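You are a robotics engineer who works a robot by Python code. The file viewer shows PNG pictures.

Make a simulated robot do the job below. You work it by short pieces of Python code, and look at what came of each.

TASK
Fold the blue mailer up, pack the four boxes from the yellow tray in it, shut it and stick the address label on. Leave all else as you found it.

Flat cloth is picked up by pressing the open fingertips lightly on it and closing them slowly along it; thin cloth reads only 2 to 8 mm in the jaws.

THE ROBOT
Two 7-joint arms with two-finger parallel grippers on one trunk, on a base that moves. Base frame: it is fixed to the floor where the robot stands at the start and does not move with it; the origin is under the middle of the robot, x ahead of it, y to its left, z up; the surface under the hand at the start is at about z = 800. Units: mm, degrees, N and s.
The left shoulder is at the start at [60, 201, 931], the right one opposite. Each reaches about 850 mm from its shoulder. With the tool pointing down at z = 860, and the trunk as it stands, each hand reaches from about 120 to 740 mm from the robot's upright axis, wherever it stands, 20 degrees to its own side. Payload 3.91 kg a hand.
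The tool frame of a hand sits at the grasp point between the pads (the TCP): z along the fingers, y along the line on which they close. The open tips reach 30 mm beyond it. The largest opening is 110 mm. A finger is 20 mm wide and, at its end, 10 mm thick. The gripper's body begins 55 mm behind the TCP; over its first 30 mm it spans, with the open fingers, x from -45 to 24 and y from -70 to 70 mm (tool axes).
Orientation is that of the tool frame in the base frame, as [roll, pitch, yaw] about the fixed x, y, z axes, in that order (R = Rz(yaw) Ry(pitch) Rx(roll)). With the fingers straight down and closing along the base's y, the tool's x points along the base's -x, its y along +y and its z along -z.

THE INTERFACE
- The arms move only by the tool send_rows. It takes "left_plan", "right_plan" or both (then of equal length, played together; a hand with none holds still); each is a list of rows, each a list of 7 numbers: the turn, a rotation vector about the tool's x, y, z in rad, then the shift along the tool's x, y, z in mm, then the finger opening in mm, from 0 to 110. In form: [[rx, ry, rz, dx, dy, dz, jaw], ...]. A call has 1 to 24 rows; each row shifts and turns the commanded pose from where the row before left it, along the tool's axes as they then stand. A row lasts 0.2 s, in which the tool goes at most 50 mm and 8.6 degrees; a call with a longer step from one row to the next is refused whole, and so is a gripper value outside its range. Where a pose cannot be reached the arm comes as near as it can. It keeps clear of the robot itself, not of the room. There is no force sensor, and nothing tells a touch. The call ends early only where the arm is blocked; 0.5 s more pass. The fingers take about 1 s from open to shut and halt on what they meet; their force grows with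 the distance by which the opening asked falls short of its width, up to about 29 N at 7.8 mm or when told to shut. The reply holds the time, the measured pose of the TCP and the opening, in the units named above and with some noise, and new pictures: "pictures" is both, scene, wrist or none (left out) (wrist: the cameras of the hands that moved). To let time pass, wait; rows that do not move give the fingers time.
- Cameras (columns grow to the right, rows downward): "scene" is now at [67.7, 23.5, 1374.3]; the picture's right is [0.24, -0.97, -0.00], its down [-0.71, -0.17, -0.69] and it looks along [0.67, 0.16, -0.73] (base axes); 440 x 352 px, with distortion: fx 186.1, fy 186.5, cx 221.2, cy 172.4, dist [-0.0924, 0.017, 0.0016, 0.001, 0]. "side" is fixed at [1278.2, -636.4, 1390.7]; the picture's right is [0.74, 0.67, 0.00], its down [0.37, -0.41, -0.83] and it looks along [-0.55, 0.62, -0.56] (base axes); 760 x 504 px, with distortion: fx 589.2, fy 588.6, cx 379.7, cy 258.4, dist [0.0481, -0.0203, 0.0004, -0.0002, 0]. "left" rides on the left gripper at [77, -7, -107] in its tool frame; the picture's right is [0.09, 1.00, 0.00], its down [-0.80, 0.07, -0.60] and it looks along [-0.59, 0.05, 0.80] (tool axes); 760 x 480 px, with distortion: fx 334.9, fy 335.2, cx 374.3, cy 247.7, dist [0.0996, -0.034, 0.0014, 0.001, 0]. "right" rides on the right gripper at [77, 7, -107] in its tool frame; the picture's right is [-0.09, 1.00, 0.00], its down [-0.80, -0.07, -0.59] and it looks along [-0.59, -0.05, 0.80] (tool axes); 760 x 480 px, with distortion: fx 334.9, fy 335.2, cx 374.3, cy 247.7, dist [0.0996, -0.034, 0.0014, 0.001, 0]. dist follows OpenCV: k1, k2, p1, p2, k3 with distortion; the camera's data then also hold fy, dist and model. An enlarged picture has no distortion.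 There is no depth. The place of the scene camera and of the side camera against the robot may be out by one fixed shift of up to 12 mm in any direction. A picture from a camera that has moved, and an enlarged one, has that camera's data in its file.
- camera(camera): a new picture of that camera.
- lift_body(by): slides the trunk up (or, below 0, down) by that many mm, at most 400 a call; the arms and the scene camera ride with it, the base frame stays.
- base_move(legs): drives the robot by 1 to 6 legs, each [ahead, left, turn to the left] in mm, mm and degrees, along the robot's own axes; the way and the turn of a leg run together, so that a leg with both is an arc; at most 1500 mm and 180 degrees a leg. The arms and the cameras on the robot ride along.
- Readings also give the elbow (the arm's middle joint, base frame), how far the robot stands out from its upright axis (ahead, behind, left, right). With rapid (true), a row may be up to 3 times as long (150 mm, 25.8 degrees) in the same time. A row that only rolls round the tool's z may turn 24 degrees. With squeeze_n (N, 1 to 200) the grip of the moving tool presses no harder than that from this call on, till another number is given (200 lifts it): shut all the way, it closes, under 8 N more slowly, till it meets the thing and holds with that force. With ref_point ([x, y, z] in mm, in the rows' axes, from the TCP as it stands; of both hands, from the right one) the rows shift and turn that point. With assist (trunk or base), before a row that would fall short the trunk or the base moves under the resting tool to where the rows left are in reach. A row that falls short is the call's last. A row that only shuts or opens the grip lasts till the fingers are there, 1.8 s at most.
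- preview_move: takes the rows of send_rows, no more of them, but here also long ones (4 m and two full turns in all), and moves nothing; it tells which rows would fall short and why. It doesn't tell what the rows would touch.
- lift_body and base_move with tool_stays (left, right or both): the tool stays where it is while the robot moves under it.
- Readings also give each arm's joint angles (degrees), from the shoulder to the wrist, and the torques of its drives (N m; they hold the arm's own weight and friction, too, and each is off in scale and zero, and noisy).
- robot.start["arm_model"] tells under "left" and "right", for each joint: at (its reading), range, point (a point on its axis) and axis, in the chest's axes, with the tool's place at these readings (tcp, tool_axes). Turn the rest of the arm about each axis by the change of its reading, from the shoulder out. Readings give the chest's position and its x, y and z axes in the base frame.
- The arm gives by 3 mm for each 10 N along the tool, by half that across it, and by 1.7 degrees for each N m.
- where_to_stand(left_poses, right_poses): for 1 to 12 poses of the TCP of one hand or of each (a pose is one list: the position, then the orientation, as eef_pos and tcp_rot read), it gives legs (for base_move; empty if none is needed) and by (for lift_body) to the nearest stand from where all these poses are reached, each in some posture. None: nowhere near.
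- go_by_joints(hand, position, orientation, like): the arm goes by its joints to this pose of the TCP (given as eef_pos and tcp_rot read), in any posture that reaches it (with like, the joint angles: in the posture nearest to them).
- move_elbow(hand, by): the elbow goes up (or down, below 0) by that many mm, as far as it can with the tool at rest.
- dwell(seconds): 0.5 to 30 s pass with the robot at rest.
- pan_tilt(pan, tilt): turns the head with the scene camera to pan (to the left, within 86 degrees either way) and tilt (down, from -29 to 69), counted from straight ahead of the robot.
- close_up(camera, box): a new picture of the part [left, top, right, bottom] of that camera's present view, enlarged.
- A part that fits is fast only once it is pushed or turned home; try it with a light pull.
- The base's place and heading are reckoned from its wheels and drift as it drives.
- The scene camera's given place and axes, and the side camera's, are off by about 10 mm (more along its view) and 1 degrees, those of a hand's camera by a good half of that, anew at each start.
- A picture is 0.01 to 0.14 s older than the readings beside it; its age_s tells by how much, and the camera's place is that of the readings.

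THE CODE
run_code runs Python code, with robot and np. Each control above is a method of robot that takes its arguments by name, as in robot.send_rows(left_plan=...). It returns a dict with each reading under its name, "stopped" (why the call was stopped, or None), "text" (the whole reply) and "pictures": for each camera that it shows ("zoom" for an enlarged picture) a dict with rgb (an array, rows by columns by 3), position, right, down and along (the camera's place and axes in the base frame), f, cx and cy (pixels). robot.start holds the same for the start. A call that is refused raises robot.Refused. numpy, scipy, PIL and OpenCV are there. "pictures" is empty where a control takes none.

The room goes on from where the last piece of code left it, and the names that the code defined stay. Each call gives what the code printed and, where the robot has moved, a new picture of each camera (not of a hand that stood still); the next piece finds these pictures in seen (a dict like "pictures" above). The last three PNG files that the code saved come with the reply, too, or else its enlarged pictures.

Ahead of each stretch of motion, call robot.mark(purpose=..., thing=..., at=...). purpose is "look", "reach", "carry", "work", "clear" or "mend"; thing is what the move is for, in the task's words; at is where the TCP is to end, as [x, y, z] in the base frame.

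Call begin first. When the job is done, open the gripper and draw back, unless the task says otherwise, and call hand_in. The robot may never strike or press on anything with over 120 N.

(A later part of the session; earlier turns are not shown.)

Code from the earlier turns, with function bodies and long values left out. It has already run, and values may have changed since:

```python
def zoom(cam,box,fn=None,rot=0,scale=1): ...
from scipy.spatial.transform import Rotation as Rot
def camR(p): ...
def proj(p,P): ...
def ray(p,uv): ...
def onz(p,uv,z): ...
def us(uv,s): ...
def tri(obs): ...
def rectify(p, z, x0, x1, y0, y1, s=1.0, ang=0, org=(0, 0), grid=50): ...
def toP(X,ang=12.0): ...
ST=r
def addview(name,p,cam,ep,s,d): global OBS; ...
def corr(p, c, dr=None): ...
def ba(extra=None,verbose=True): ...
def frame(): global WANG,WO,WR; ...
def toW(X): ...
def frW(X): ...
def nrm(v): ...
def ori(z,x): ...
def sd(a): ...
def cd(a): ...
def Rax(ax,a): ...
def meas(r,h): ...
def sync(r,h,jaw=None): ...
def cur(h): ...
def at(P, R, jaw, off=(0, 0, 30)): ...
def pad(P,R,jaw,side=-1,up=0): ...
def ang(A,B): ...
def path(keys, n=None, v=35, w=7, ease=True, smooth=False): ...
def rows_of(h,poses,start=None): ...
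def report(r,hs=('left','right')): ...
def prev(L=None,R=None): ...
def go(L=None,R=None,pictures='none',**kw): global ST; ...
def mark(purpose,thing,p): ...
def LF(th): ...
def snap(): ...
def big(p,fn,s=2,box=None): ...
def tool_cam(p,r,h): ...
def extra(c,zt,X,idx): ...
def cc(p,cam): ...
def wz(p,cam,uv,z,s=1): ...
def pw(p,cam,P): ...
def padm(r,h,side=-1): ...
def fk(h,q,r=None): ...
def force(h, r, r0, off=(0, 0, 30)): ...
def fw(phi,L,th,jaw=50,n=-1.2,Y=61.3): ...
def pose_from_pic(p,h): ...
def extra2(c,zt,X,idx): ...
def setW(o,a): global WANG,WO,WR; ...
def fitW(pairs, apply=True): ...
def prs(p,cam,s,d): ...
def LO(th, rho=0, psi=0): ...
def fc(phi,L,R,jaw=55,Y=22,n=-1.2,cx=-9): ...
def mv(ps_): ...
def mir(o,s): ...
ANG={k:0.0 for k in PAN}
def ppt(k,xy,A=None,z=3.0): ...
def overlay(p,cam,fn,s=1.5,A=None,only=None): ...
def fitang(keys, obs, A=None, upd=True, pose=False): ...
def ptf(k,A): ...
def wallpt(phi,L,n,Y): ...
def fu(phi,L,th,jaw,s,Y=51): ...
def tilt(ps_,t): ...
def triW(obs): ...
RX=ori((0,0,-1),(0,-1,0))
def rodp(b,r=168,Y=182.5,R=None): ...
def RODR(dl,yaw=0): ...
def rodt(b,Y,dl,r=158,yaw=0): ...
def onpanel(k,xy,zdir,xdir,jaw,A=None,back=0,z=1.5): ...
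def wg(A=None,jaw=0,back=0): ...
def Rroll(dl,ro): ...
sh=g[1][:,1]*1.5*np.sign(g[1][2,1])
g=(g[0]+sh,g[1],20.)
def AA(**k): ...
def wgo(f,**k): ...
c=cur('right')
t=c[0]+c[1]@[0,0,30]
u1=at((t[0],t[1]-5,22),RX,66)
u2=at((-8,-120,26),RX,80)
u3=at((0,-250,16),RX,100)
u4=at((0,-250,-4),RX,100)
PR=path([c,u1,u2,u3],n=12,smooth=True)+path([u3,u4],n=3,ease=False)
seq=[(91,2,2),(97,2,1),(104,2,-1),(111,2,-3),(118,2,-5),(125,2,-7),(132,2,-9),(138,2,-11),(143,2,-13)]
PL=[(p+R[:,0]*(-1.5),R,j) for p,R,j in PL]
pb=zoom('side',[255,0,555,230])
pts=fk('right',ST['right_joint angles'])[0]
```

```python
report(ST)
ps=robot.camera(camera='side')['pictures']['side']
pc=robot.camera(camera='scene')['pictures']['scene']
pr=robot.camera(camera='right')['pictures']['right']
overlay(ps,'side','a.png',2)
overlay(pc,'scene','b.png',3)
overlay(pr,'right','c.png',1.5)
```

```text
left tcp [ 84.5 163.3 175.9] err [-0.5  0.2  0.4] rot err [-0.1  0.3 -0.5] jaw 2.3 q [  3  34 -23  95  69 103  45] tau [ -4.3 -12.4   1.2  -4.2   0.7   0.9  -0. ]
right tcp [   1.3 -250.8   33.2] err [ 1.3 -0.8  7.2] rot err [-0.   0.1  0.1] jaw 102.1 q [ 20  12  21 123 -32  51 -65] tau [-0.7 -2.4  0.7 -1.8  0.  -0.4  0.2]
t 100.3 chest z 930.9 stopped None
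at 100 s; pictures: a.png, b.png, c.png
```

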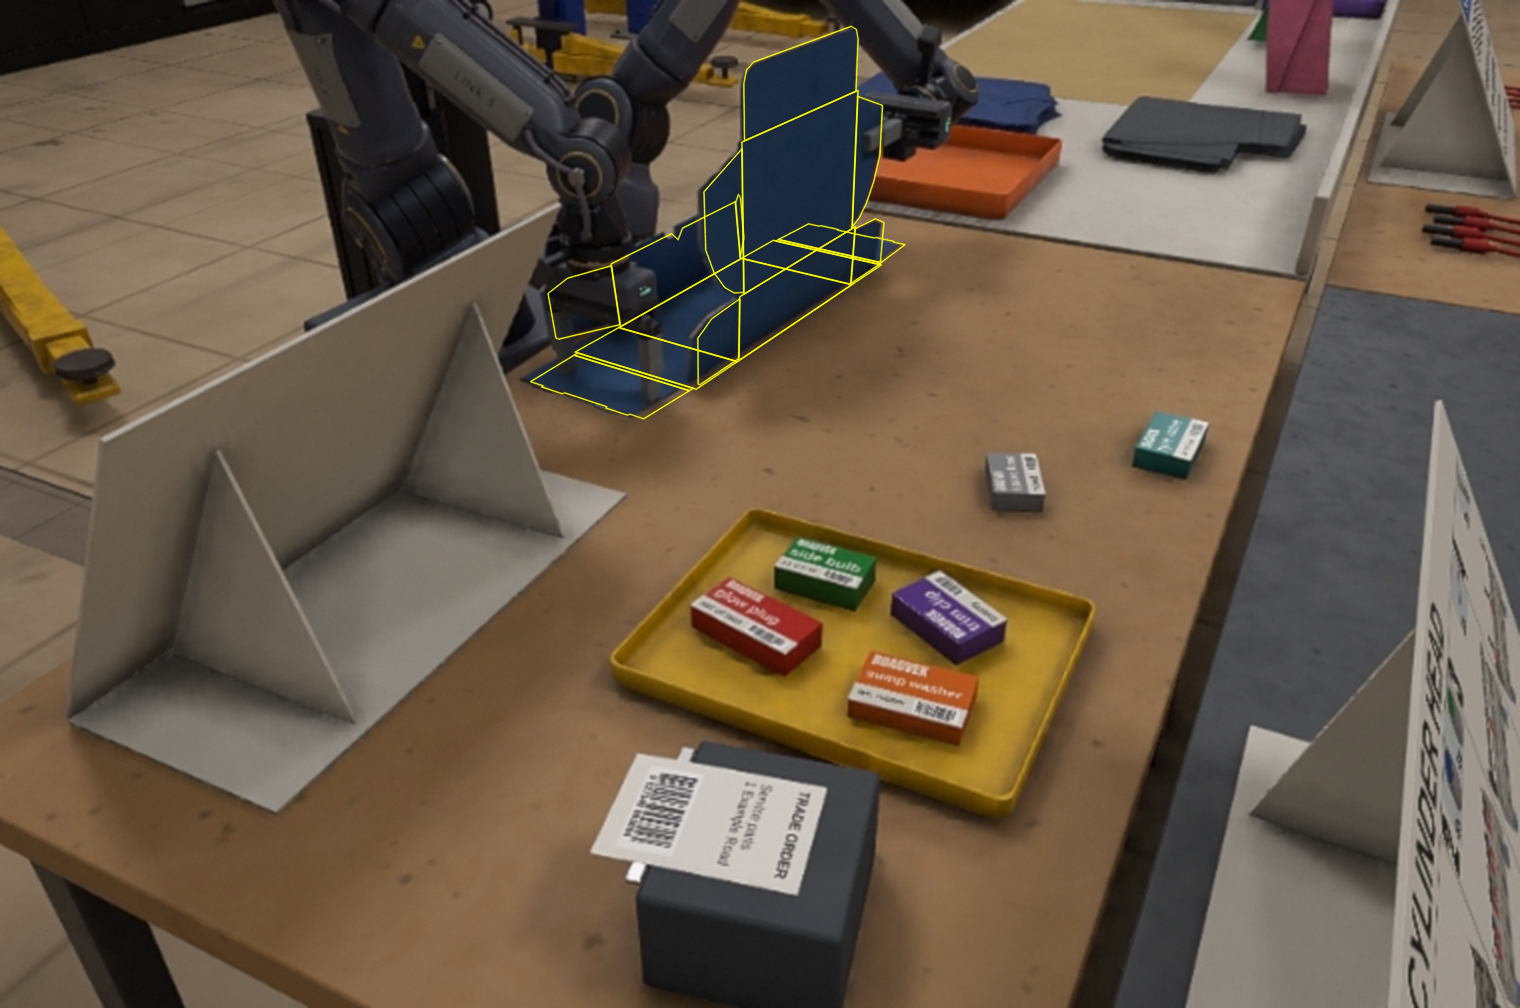

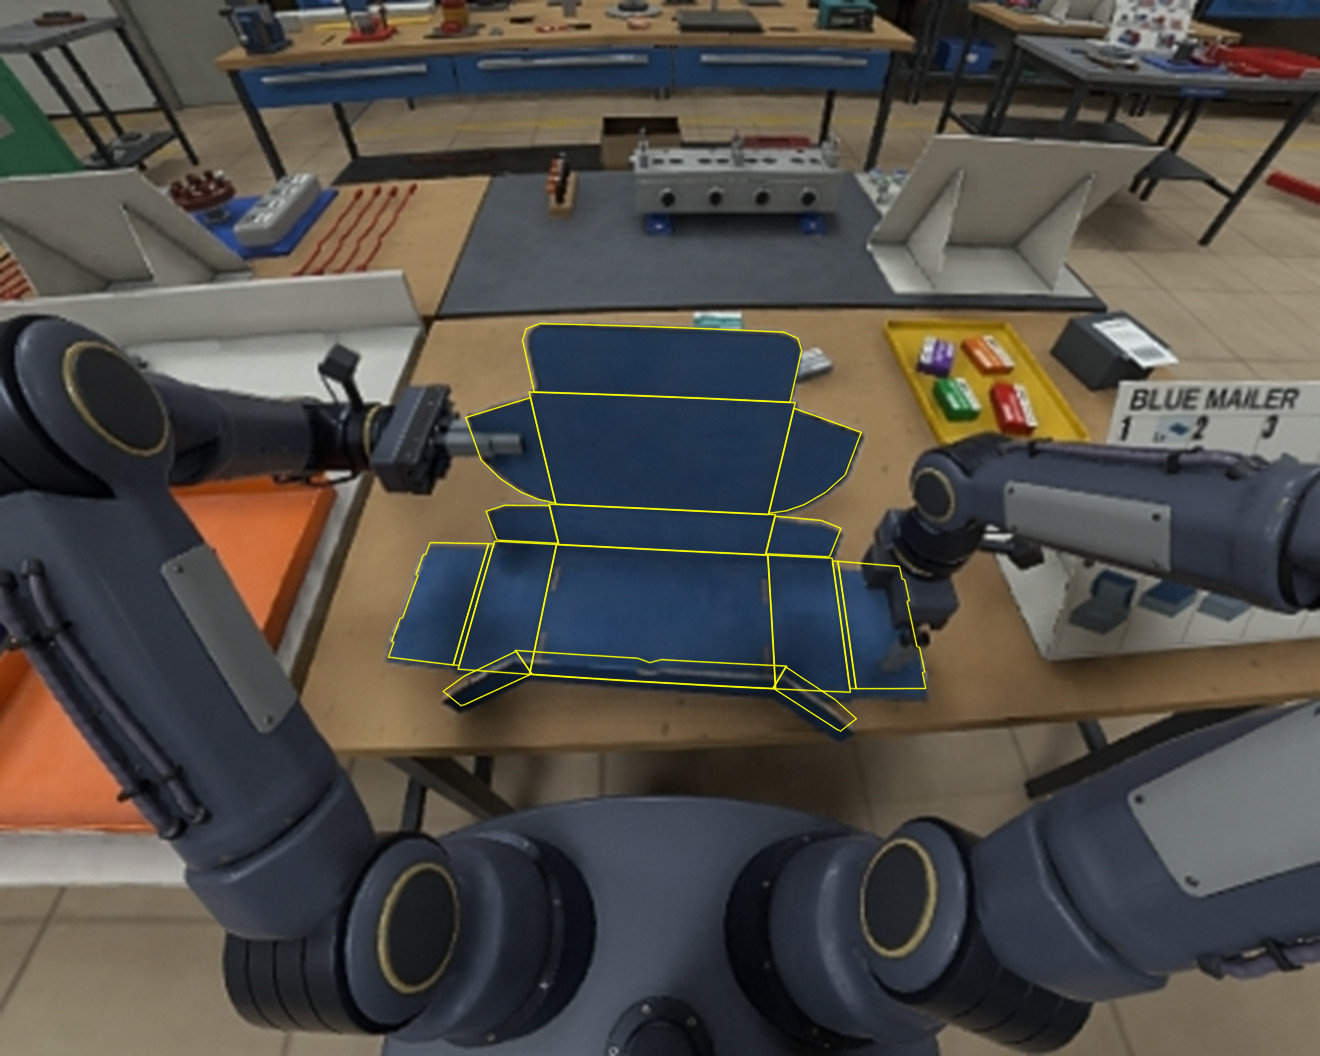

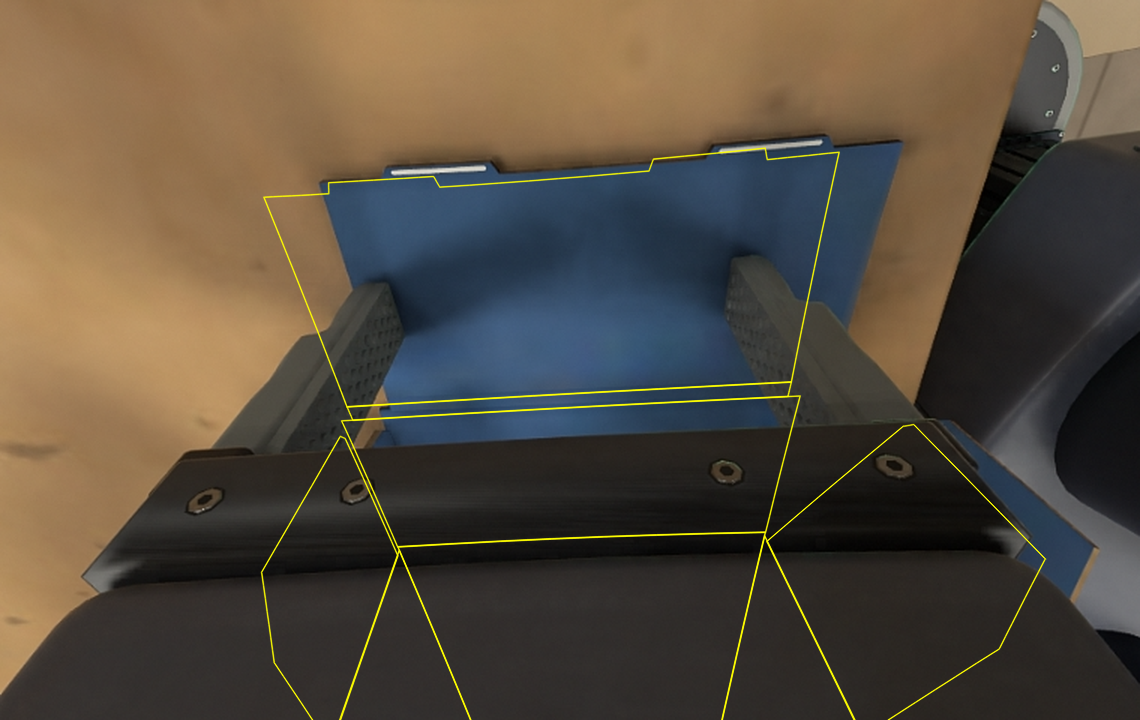

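```python
z1=zoom('scene',[115,95,315,255],'a.png',scale=2)
print(z1['rgb'].shape, pb['rgb'].shape)
obs=[(pr,'right',1,'iR',(-75.4,-286.2),3,(600,94)),(pr,'right',1,'iR',(75.4,-286.2),3,(213.5,121)),
(pb,'side',2,'iR',(-75.4,-286.2),3,(124,830)),(pb,'side',2,'iR',(75.4,-286.2),3,(367,909)),(pb,'side',2,'eBR',(140,-202),1.5,(494,740)),(pb,'side',2,'F',(-147,0),1.5,(461,494))]
fitang([],obs,upd=False,pose=True)
print(wz(pr,'right',(600,94),3),wz(pr,'right',(213.5,121),3))
```

```text
(351, 440, 3) (505, 760, 3)
{} [-8.9 -1.2 -1.2] res [ 3.8  3.9  2.8  2.5  4.5 12.1]
[[ -89.5 -287.2    3. ]] [[  58.9 -289.2    3. ]]
at 100 s; pictures: a.png
```

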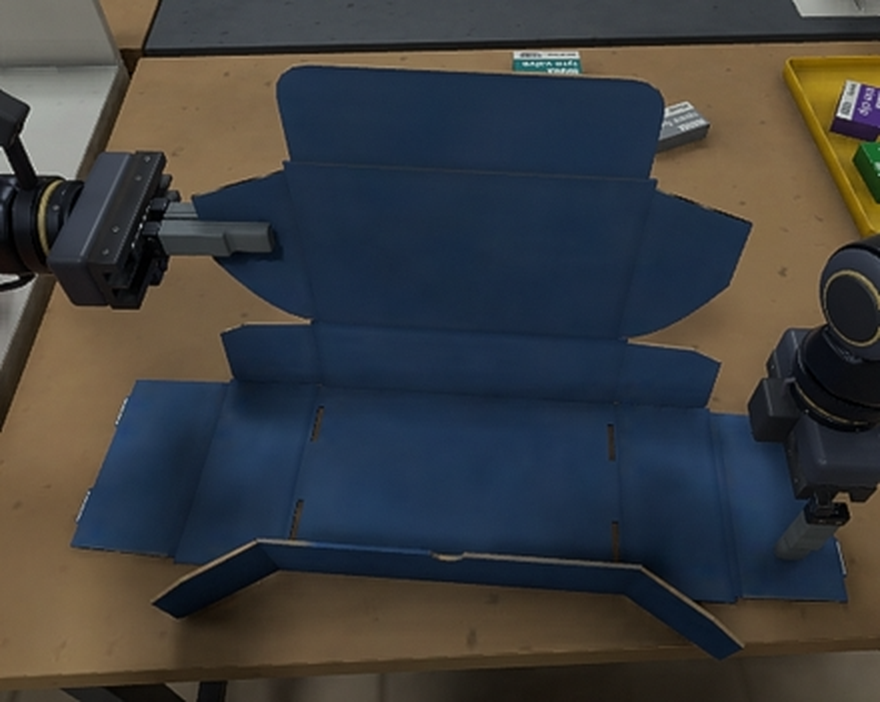

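```python
obs=[(pr,'right',1,'iR',(-75.4,-286.2),3,(600,94)),(pr,'right',1,'iR',(75.4,-286.2),3,(213.5,121)),
(pb,'side',2,'iR',(-75.4,-286.2),3,(124,830)),(pb,'side',2,'iR',(75.4,-286.2),3,(367,909)),(pb,'side',2,'eBR',(140,-202),1.5,(494,740)),(pb,'side',2,'F',(-147,0),1.5,(461,494)),
(pb,'side',2,'wR',(286.4,-184.2),1.5,(513,415)),
(z1,'scene',2,'iL',(-75.4,286.2),3,(71,545)),(z1,'scene',2,'iL',(75.4,286.2),3,(136,380)),(z1,'scene',2,'iR',(-75.4,-286.2),3,(847,600)),
(z1,'scene',2,'wR',(286.4,-184.2),3,(750,224)),(z1,'scene',2,'wL',(286.4,184.2),3,(193,197)),(z1,'scene',2,'lid',(317.5,117.6),3,(284,163)),(z1,'scene',2,'lid',(317.5,-117.6),3,(657,180)),
(z1,'scene',2,'F',(-157.7,125.5),1.5,(258,541)),(z1,'scene',2,'F',(-157.7,-125.5),1.5,(641,567)),(z1,'scene',2,'eFL',(-140,202),1.5,(153,602)),(z1,'scene',2,'eFR',(-140,-202),1.5,(743,647)),
(z1,'scene',2,'eBL',(140,202),3,(222,334)),(z1,'scene',2,'eBR',(140,-202),3,(720,364)),]
x=fitang(['B','lid','F','eFL','eFR','wR','wL'],obs,upd=True,pose=True)
report(ST); print(WANG)
overlay(z1,'scene','a.png',3)
print(wg(), cur('left'), sh)
```

```text
{'B': 83.3, 'lid': 5.4, 'F': 86.5, 'eFL': -33.2, 'eFR': -32.4, 'wR': 1.3, 'wL': 2.3} [-10.4  -1.3  -0.9] res [ 2.6  3.8  3.   2.4  1.5 12.2  1.1  0.7  0.4  1.7  1.4  0.6  0.9  0.5  2.3  0.9  1.2  0.3  1.1  1. ]
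left tcp [ 92.3 166.2 175.9] err [-0.5  0.2  0.4] rot err [-0.1  0.3 -0.5] jaw 2.3 q [  3  34 -23  95  69 103  45] tau [ -4.3 -12.4   1.2  -4.2   0.7   0.9  -0. ]
right tcp [  15.6 -249.3   33.2] err [ 1.3 -0.8  7.2] rot err [-0.   0.1  0.1] jaw 102.1 q [ 20  12  21 123 -32  51 -65] tau [-0.7 -2.4  0.7 -1.8  0.  -0.4  0.2]
t 100.3 chest z 930.9 stopped None
7.811690208642965
(array([ 93.4, 163.6, 177. ]), array([[ 0., -1.,  0.],
       [ 0., -0., -1.],
       [ 1.,  0., -0.]]), 0.0) (array([ 92.8, 165.9, 175.5]), array([[ 0. , -1. ,  0.1],
       [ 0. , -0.1, -1. ],
       [ 1. ,  0. , -0. ]]), 0.0) [-0.  -1.1  1.1]
at 100 s; pictures: a.png
```

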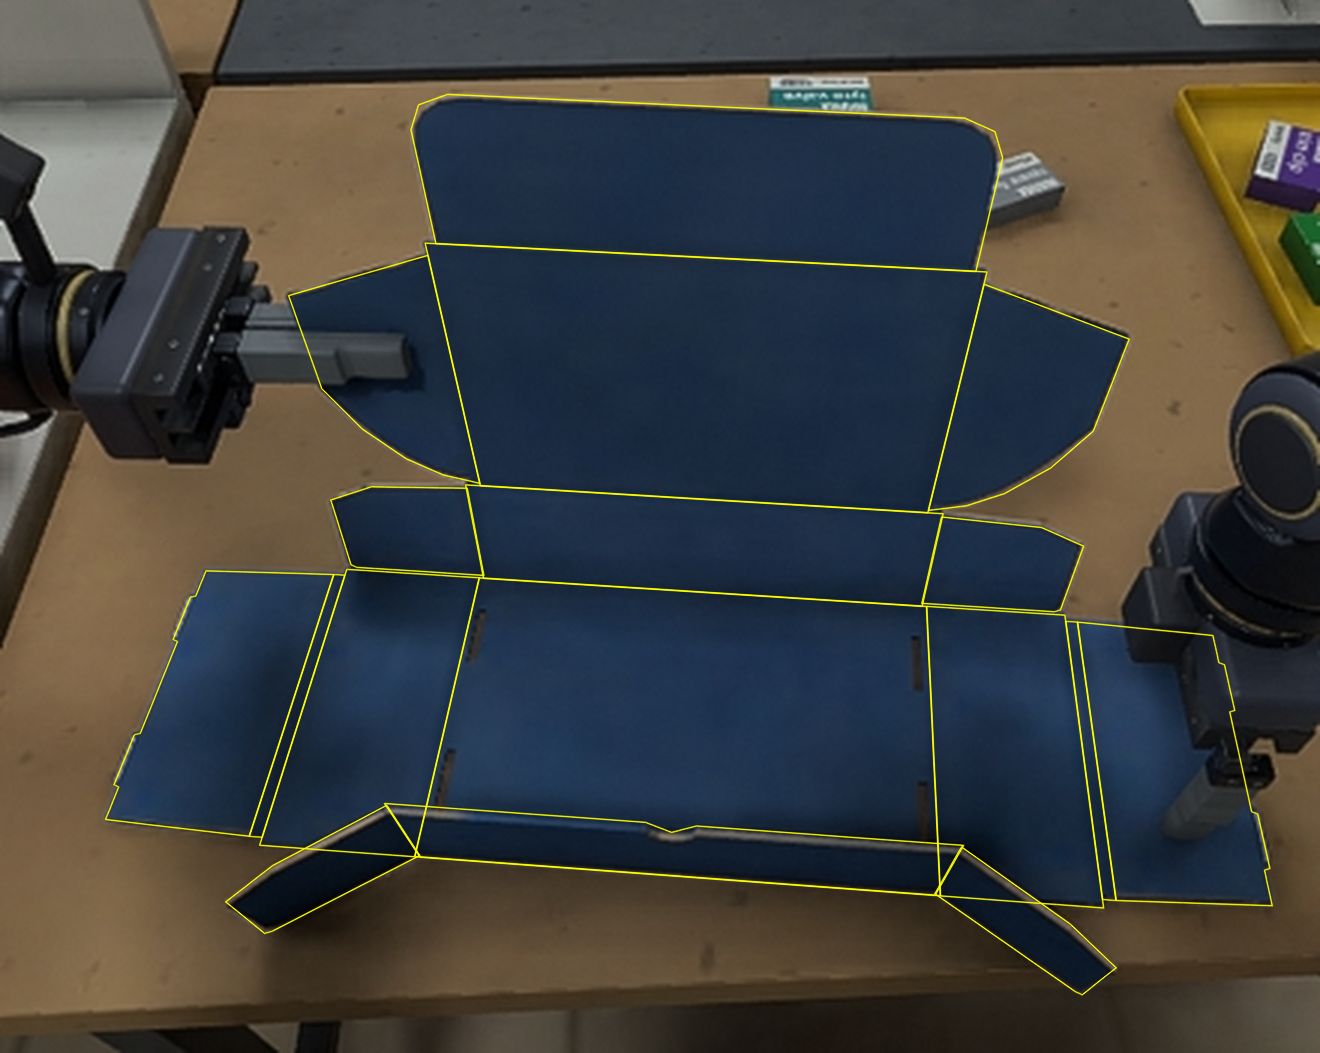

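```python
def follow(k,pose,A0=None):
    # returns f(**angles) -> pose riding on panel k
    R0,t0=ptf(k,A0 or ANG); p,R,j=pose; pl=R0.T@(p-t0); Rl=R0.T@R
    def f(jaw=j,**kw):
        R1,t1=ptf(k,AA(**kw)); return (R1@pl+t1,R1@Rl,float(jaw))
    f.pl=pl; f.Rl=Rl
    return f
fw=follow('wL',cur('left')); print(fw.pl,np.degrees(Rot.from_matrix(fw.Rl@ori((0,-1,0),(1,0,0)).T).as_rotvec()))
def wg2(B,lid,wL,jaw=0,back=0): return onpanel('wL',(fw.pl[0],fw.pl[1]-30),(0,-1,0),(1,0,0),jaw,AA(B=B,lid=lid,wL=wL),back)
keys=[cur('left')]+[wg2(b,np.interp(b,[83,120],[5,2]),np.interp(b,[83,150],[2,-12])) for b in np.linspace(92,151,12)]
L=path(keys,n=16,smooth=True)
for p in L[::3]+[L[-1]]: print(p[0],p[1][:,2])
prev(L=L)
```

```text
[255.5 165.9   2. ] [ 0.6 -1.3  0.1]
[ 86.  165.9 175.5] [ 0. -1.  0.]
[ 48.  165.9 172.6] [-0. -1. -0.]
[ 11.9 165.7 161.1] [-0.1 -1.  -0. ]
[-20.4 165.3 142.4] [-0.1 -1.  -0.1]
[-47.6 164.9 117.7] [-0.1 -1.  -0.1]
[-65.2 164.6  94.1] [-0.1 -1.  -0.2]
[-65.2 164.6  94.1] [-0.1 -1.  -0.2]
preview 16 every row is in reach
at 100 s; pictures: scene, side
```

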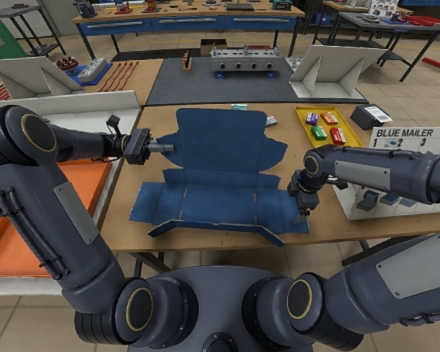

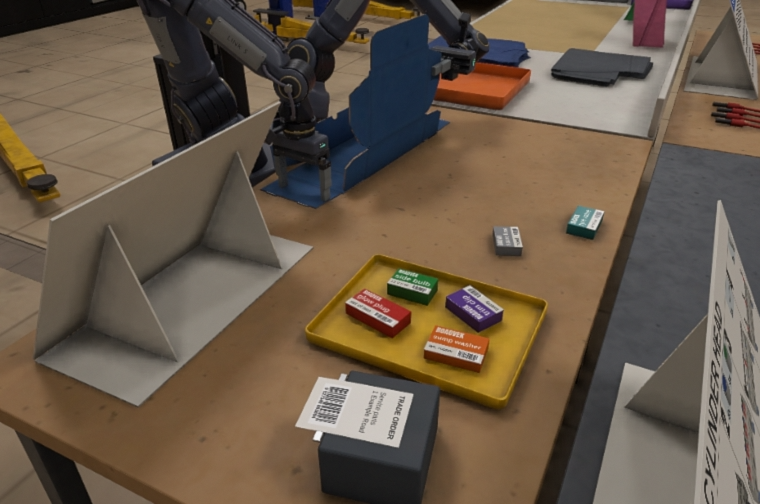

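```python
r0=ST
mark('work','back wall of the blue mailer',L[-1][0])
r=go(L=L)
print(force('left',r,r0))
pa=zoom('side',[255,40,495,230],'a.png',scale=2)
pb=zoom('scene',[115,125,315,285],'b.png',scale=2)
```

```text
left tcp [-64.1 163.8  97.1] err [ 1.1 -0.8  3. ] rot err [-0.8 -1.5  0.7] jaw 2.5 q [ 12  24 -22 121  45  92 -40] tau [-2.7 -7.9 -0.1 -0.2 -1.8 -0.1  0.7]
right tcp [  15.7 -249.2   33.2] err [ 1.4 -0.7  7.2] rot err [-0.1  0.1  0.1] jaw 101.5 q [ 20  12  21 123 -32  51 -64] tau [-0.4 -3.2  0.5 -1.6  0.  -0.5  0.2]
t 103.9 chest z 930.9 stopped None
[ -8.8  -2.7 -10.4]
at 105 s; pictures: scene, left, side, a.png, b.png
```

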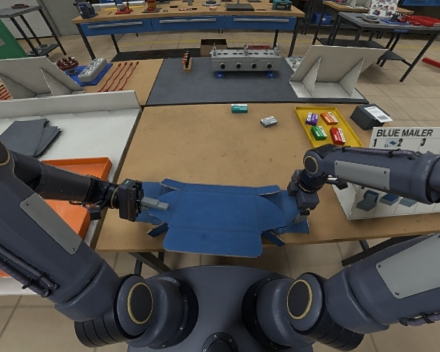

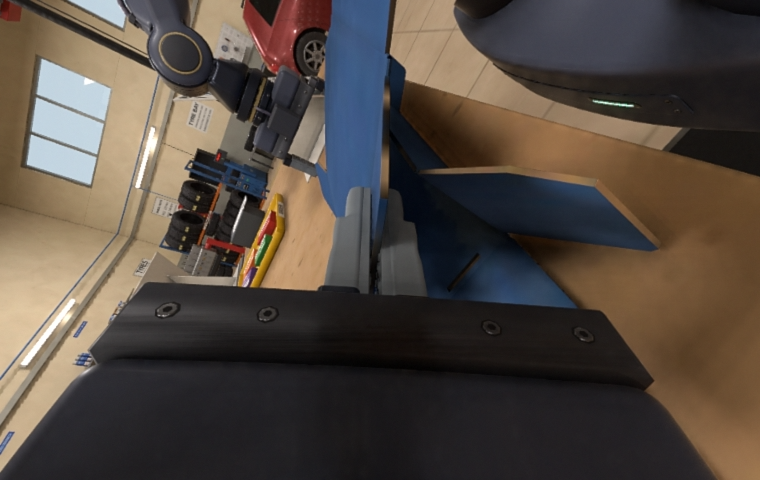

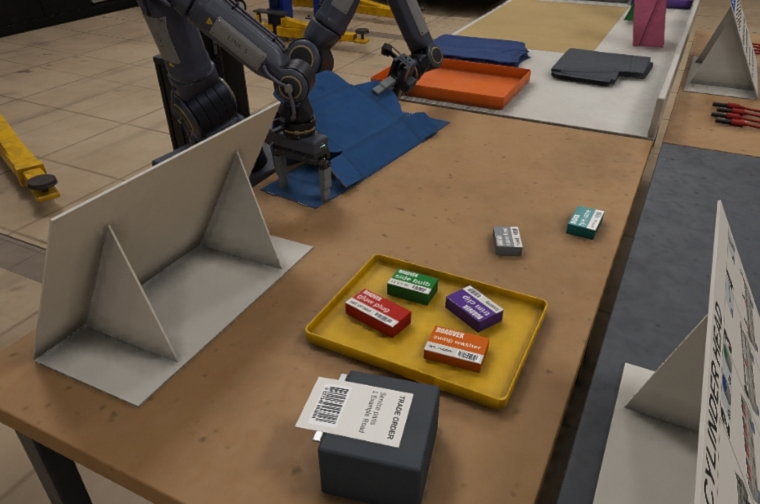

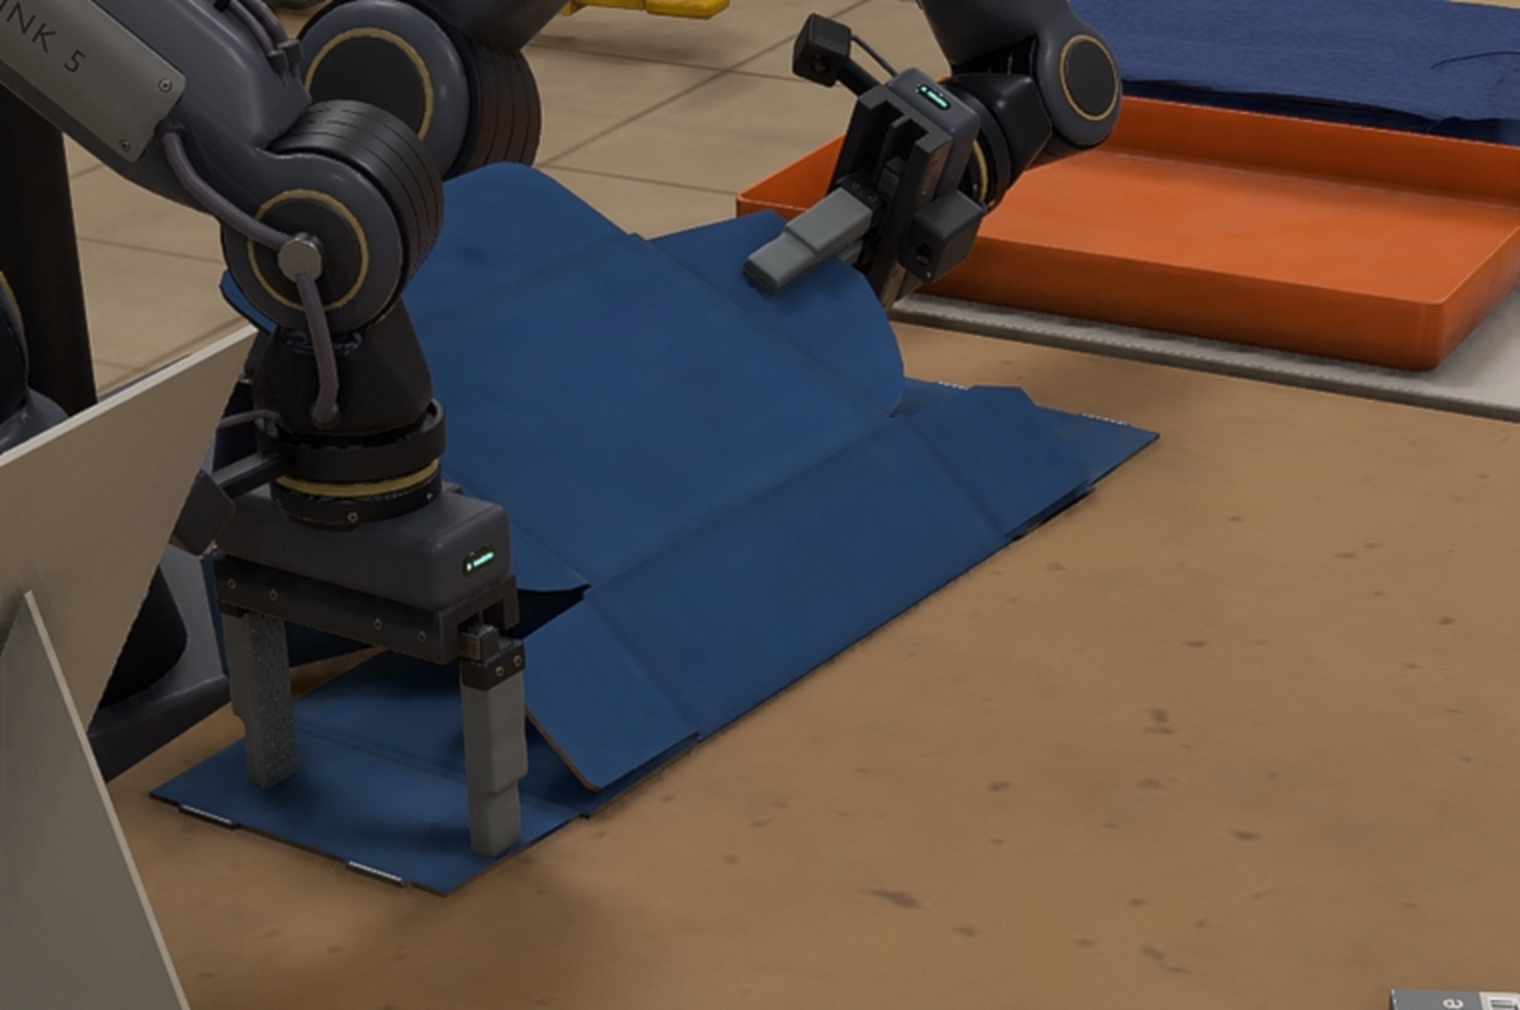

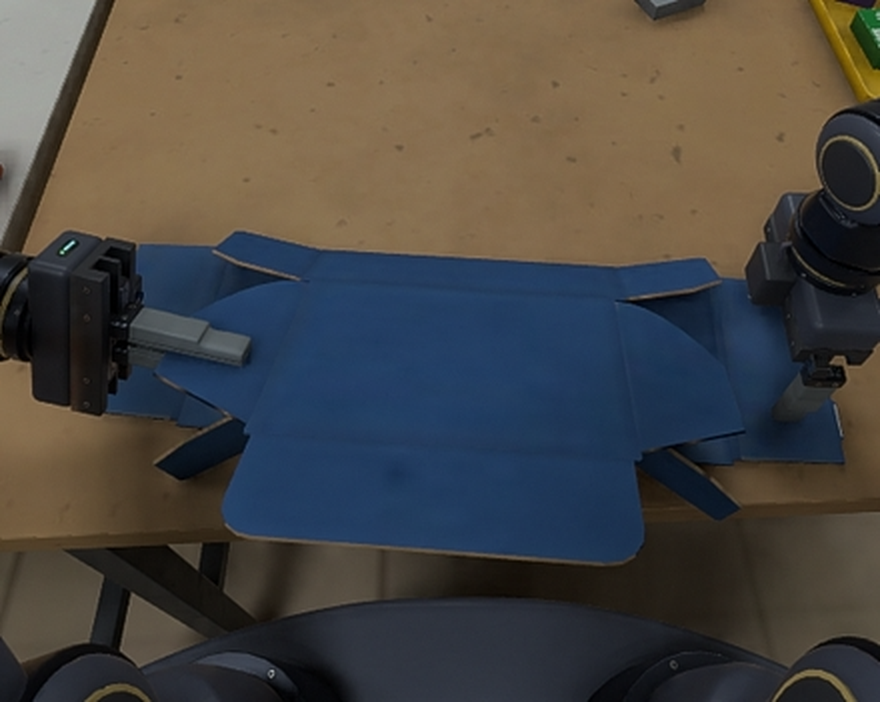

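```python
obs=[(pa,'side',2,'B',(158,-122),0,(590,589)),(pa,'side',2,'B',(158,122),0,(897,418)),(pa,'side',2,'lid',(317.5,117.6),0,(636,234)),(pa,'side',2,'iR',(75.4,-286.2),3,(445,890)),(pa,'side',2,'iL',(75.4,286.2),3,(1158,433)),(pa,'side',2,'iR',(-75.4,-286.2),3,(151,793)),
(pa,'side',2,'eBR',(87,-202),0,(592,787)),(pa,'side',2,'eBL',(140,202),0,(1022,387)),(pa,'side',2,'eBL',(152.2,177.3),0,(977,387)),
(pb,'scene',2,'lid',(317.5,117.6),0,(244,433)),(pb,'scene',2,'lid',(317.5,-117.6),0,(643,460)),(pb,'scene',2,'iR',(-75.4,-286.2),3,(843,462)),(pb,'scene',2,'eBR',(140,-202),0,(720,281)),(pb,'scene',2,'eBL',(140,202),0,(213,250))]
x=fitang(['B','lid','eBR','eBL'],obs,A=AA(B=148,lid=2,wL=-12,eBR=-15,eBL=-15),upd=False,pose=True)
```

```text
{'B': 142.1, 'lid': 15.5, 'eBR': -4.6, 'eBL': -5.6} [ 1.1 -0.   0.3] res [2.2 2.6 0.7 0.5 0.6 1.7 2.  0.9 1.3 1.  0.4 0.9 2.3 1.5]
at 105 s; pictures: none, as the robot has not moved
```

```python
p1,_,_=wg2(154,0,-12); _,R1,_=wg2(145,0,-12)
L=path([cur('left'),(p1,R1,0.)],n=4)
print(p1)
mark('work','back wall of the blue mailer',p1)
r=go(L=L)
print(force('left',r,r0))
pa=zoom('side',[255,40,495,230],'a.png',scale=2)
pb=zoom('scene',[115,125,315,285],'b.png',scale=2)
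```

```text
[-68.  164.6  89.2]
left tcp [-68.2 165.4  93.6] err [-0.3  0.8  4.4] rot err [-0.7 -1.8  0.7] jaw 5.4 q [ 12  26 -22 121  44  93 -33] tau [-2.8 -7.2 -0.3 -0.7 -1.3 -0.4  0.7]
right tcp [  15.7 -249.2   33.2] err [ 1.4 -0.7  7.2] rot err [-0.1  0.1  0.1] jaw 101.4 q [ 20  12  21 123 -32  51 -64] tau [-0.5 -3.2  0.7 -1.4  0.  -0.5  0.1]
t 106.1 chest z 930.9 stopped None
[ -7.   -3.7 -10.9]
at 106 s; pictures: scene, left, side, a.png, b.png
```

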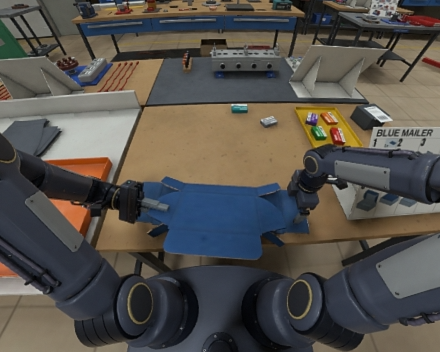

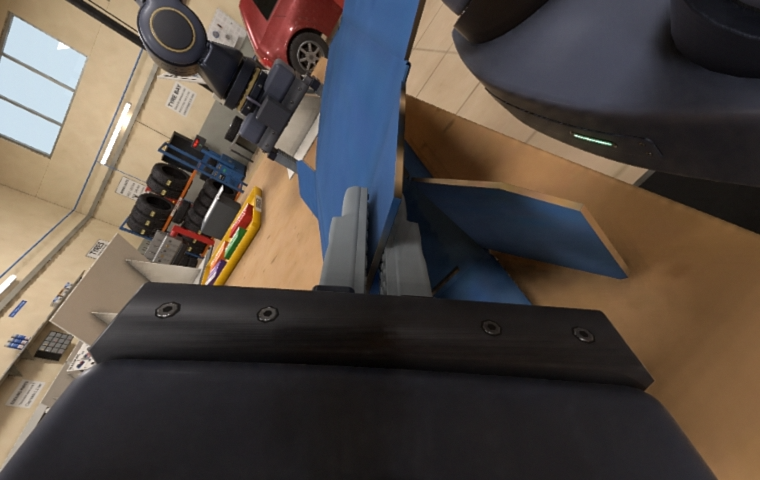

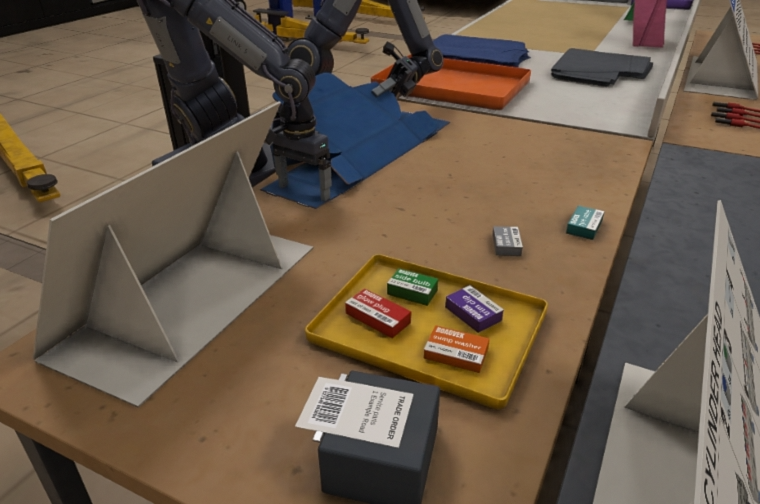

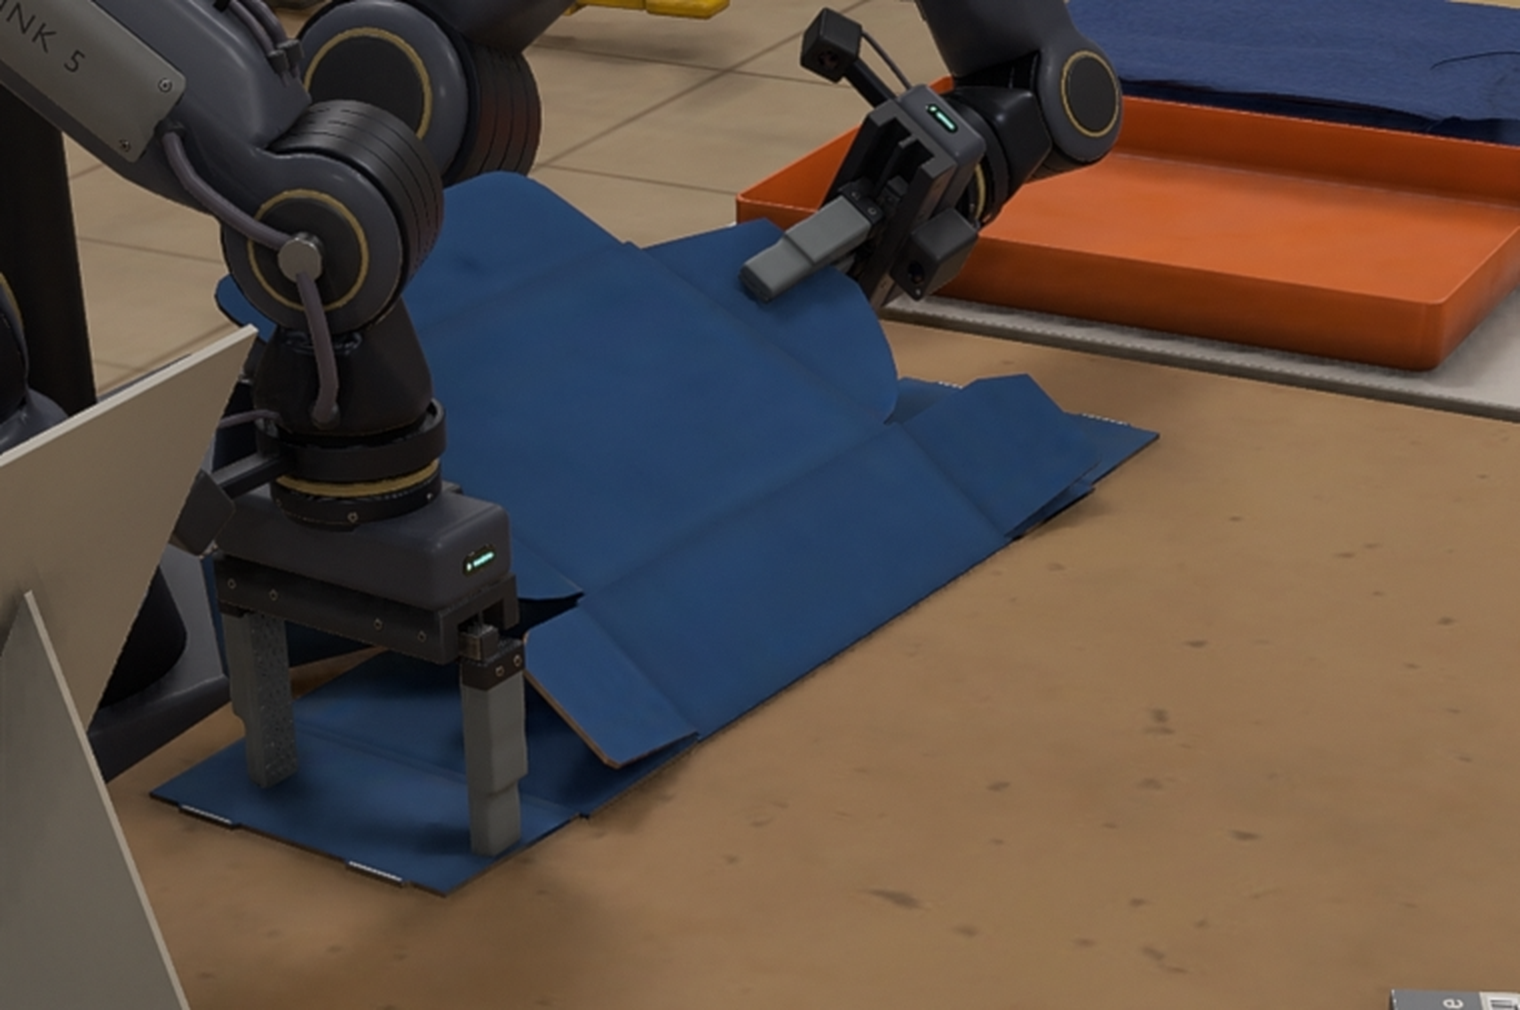

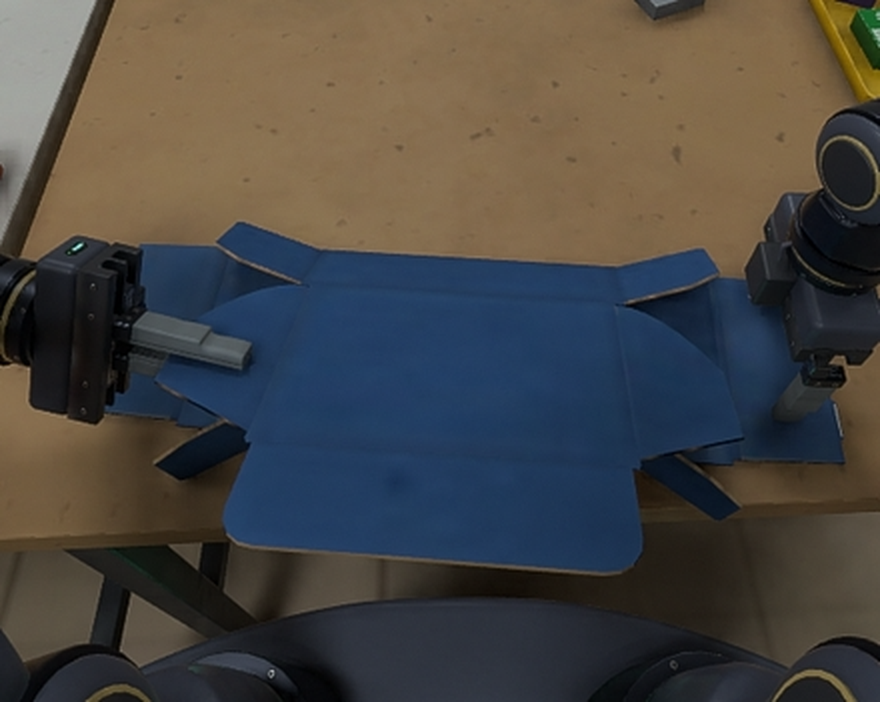

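```python
obs=[(pa,'side',2,'B',(158,-122),0,(582,598)),(pa,'side',2,'B',(158,122),0,(890,423)),(pa,'side',2,'lid',(317.5,117.6),0,(628,242)),(pa,'side',2,'iR',(75.4,-286.2),3,(445,890)),(pa,'side',2,'iL',(75.4,286.2),3,(1158,433)),(pa,'side',2,'iR',(-75.4,-286.2),3,(151,793)),
(pa,'side',2,'eBR',(87,-202),0,(616,764)),(pa,'side',2,'eBL',(140,202),0,(1028,375)),(pa,'side',2,'eBL',(152.2,177.3),0,(979,379)),
(pb,'scene',2,'lid',(317.5,117.6),0,(246,442)),(pb,'scene',2,'lid',(317.5,-117.6),0,(641,468)),(pb,'scene',2,'iR',(-75.4,-286.2),3,(843,462)),(pb,'scene',2,'eBR',(140,-202),0,(720,275)),(pb,'scene',2,'eBL',(140,202),0,(217,242))]
x=fitang(['B','lid','eBR','eBL'],obs,A=AA(B=148,lid=2,wL=-12,eBR=-15,eBL=-15),upd=False,pose=True)
```

```text
{'B': 146.1, 'lid': 11.7, 'eBR': -14.8, 'eBL': -15.7} [ 1.  -0.   0.4] res [1.9 2.7 1.  0.1 0.9 1.4 1.2 1.6 1.3 0.8 0.4 0.9 0.5 1.2]
at 106 s; pictures: none, as the robot has not moved
```

```python
keys=[cur('left')]+[wg2(b,4,np.interp(b,[80,140],[0,-12])) for b in np.linspace(138,79,10)]
L=path(keys,n=13,smooth=True)
e=L[-1]
L+= [(e[0],e[1],45.)]
mark('work','back wall of the blue mailer',e[0])
r=go(L=L)
pa=zoom('side',[255,0,555,230],'a.png',scale=2)
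pb=zoom('scene',[115,95,315,255],'b.png',scale=2)
```

```text
left tcp [109.6 165.  173.8] err [-0.7 -0.9  0.1] rot err [-0.   0.1 -0. ] jaw 45.1 q [  5  37 -20  90  68 104  54] tau [ -4.8 -14.1   1.3  -4.2   0.8   0.8   0. ]
right tcp [  15.8 -249.2   33.2] err [ 1.5 -0.7  7.2] rot err [-0.1 -0.   0.1] jaw 101.4 q [ 20  12  21 123 -32  51 -64] tau [-0.6 -2.8  0.8 -1.8 -0.1 -0.6  0.2]
t 110.3 chest z 931.1 stopped None
at 110 s; pictures: scene, left, side, a.png, b.png
```

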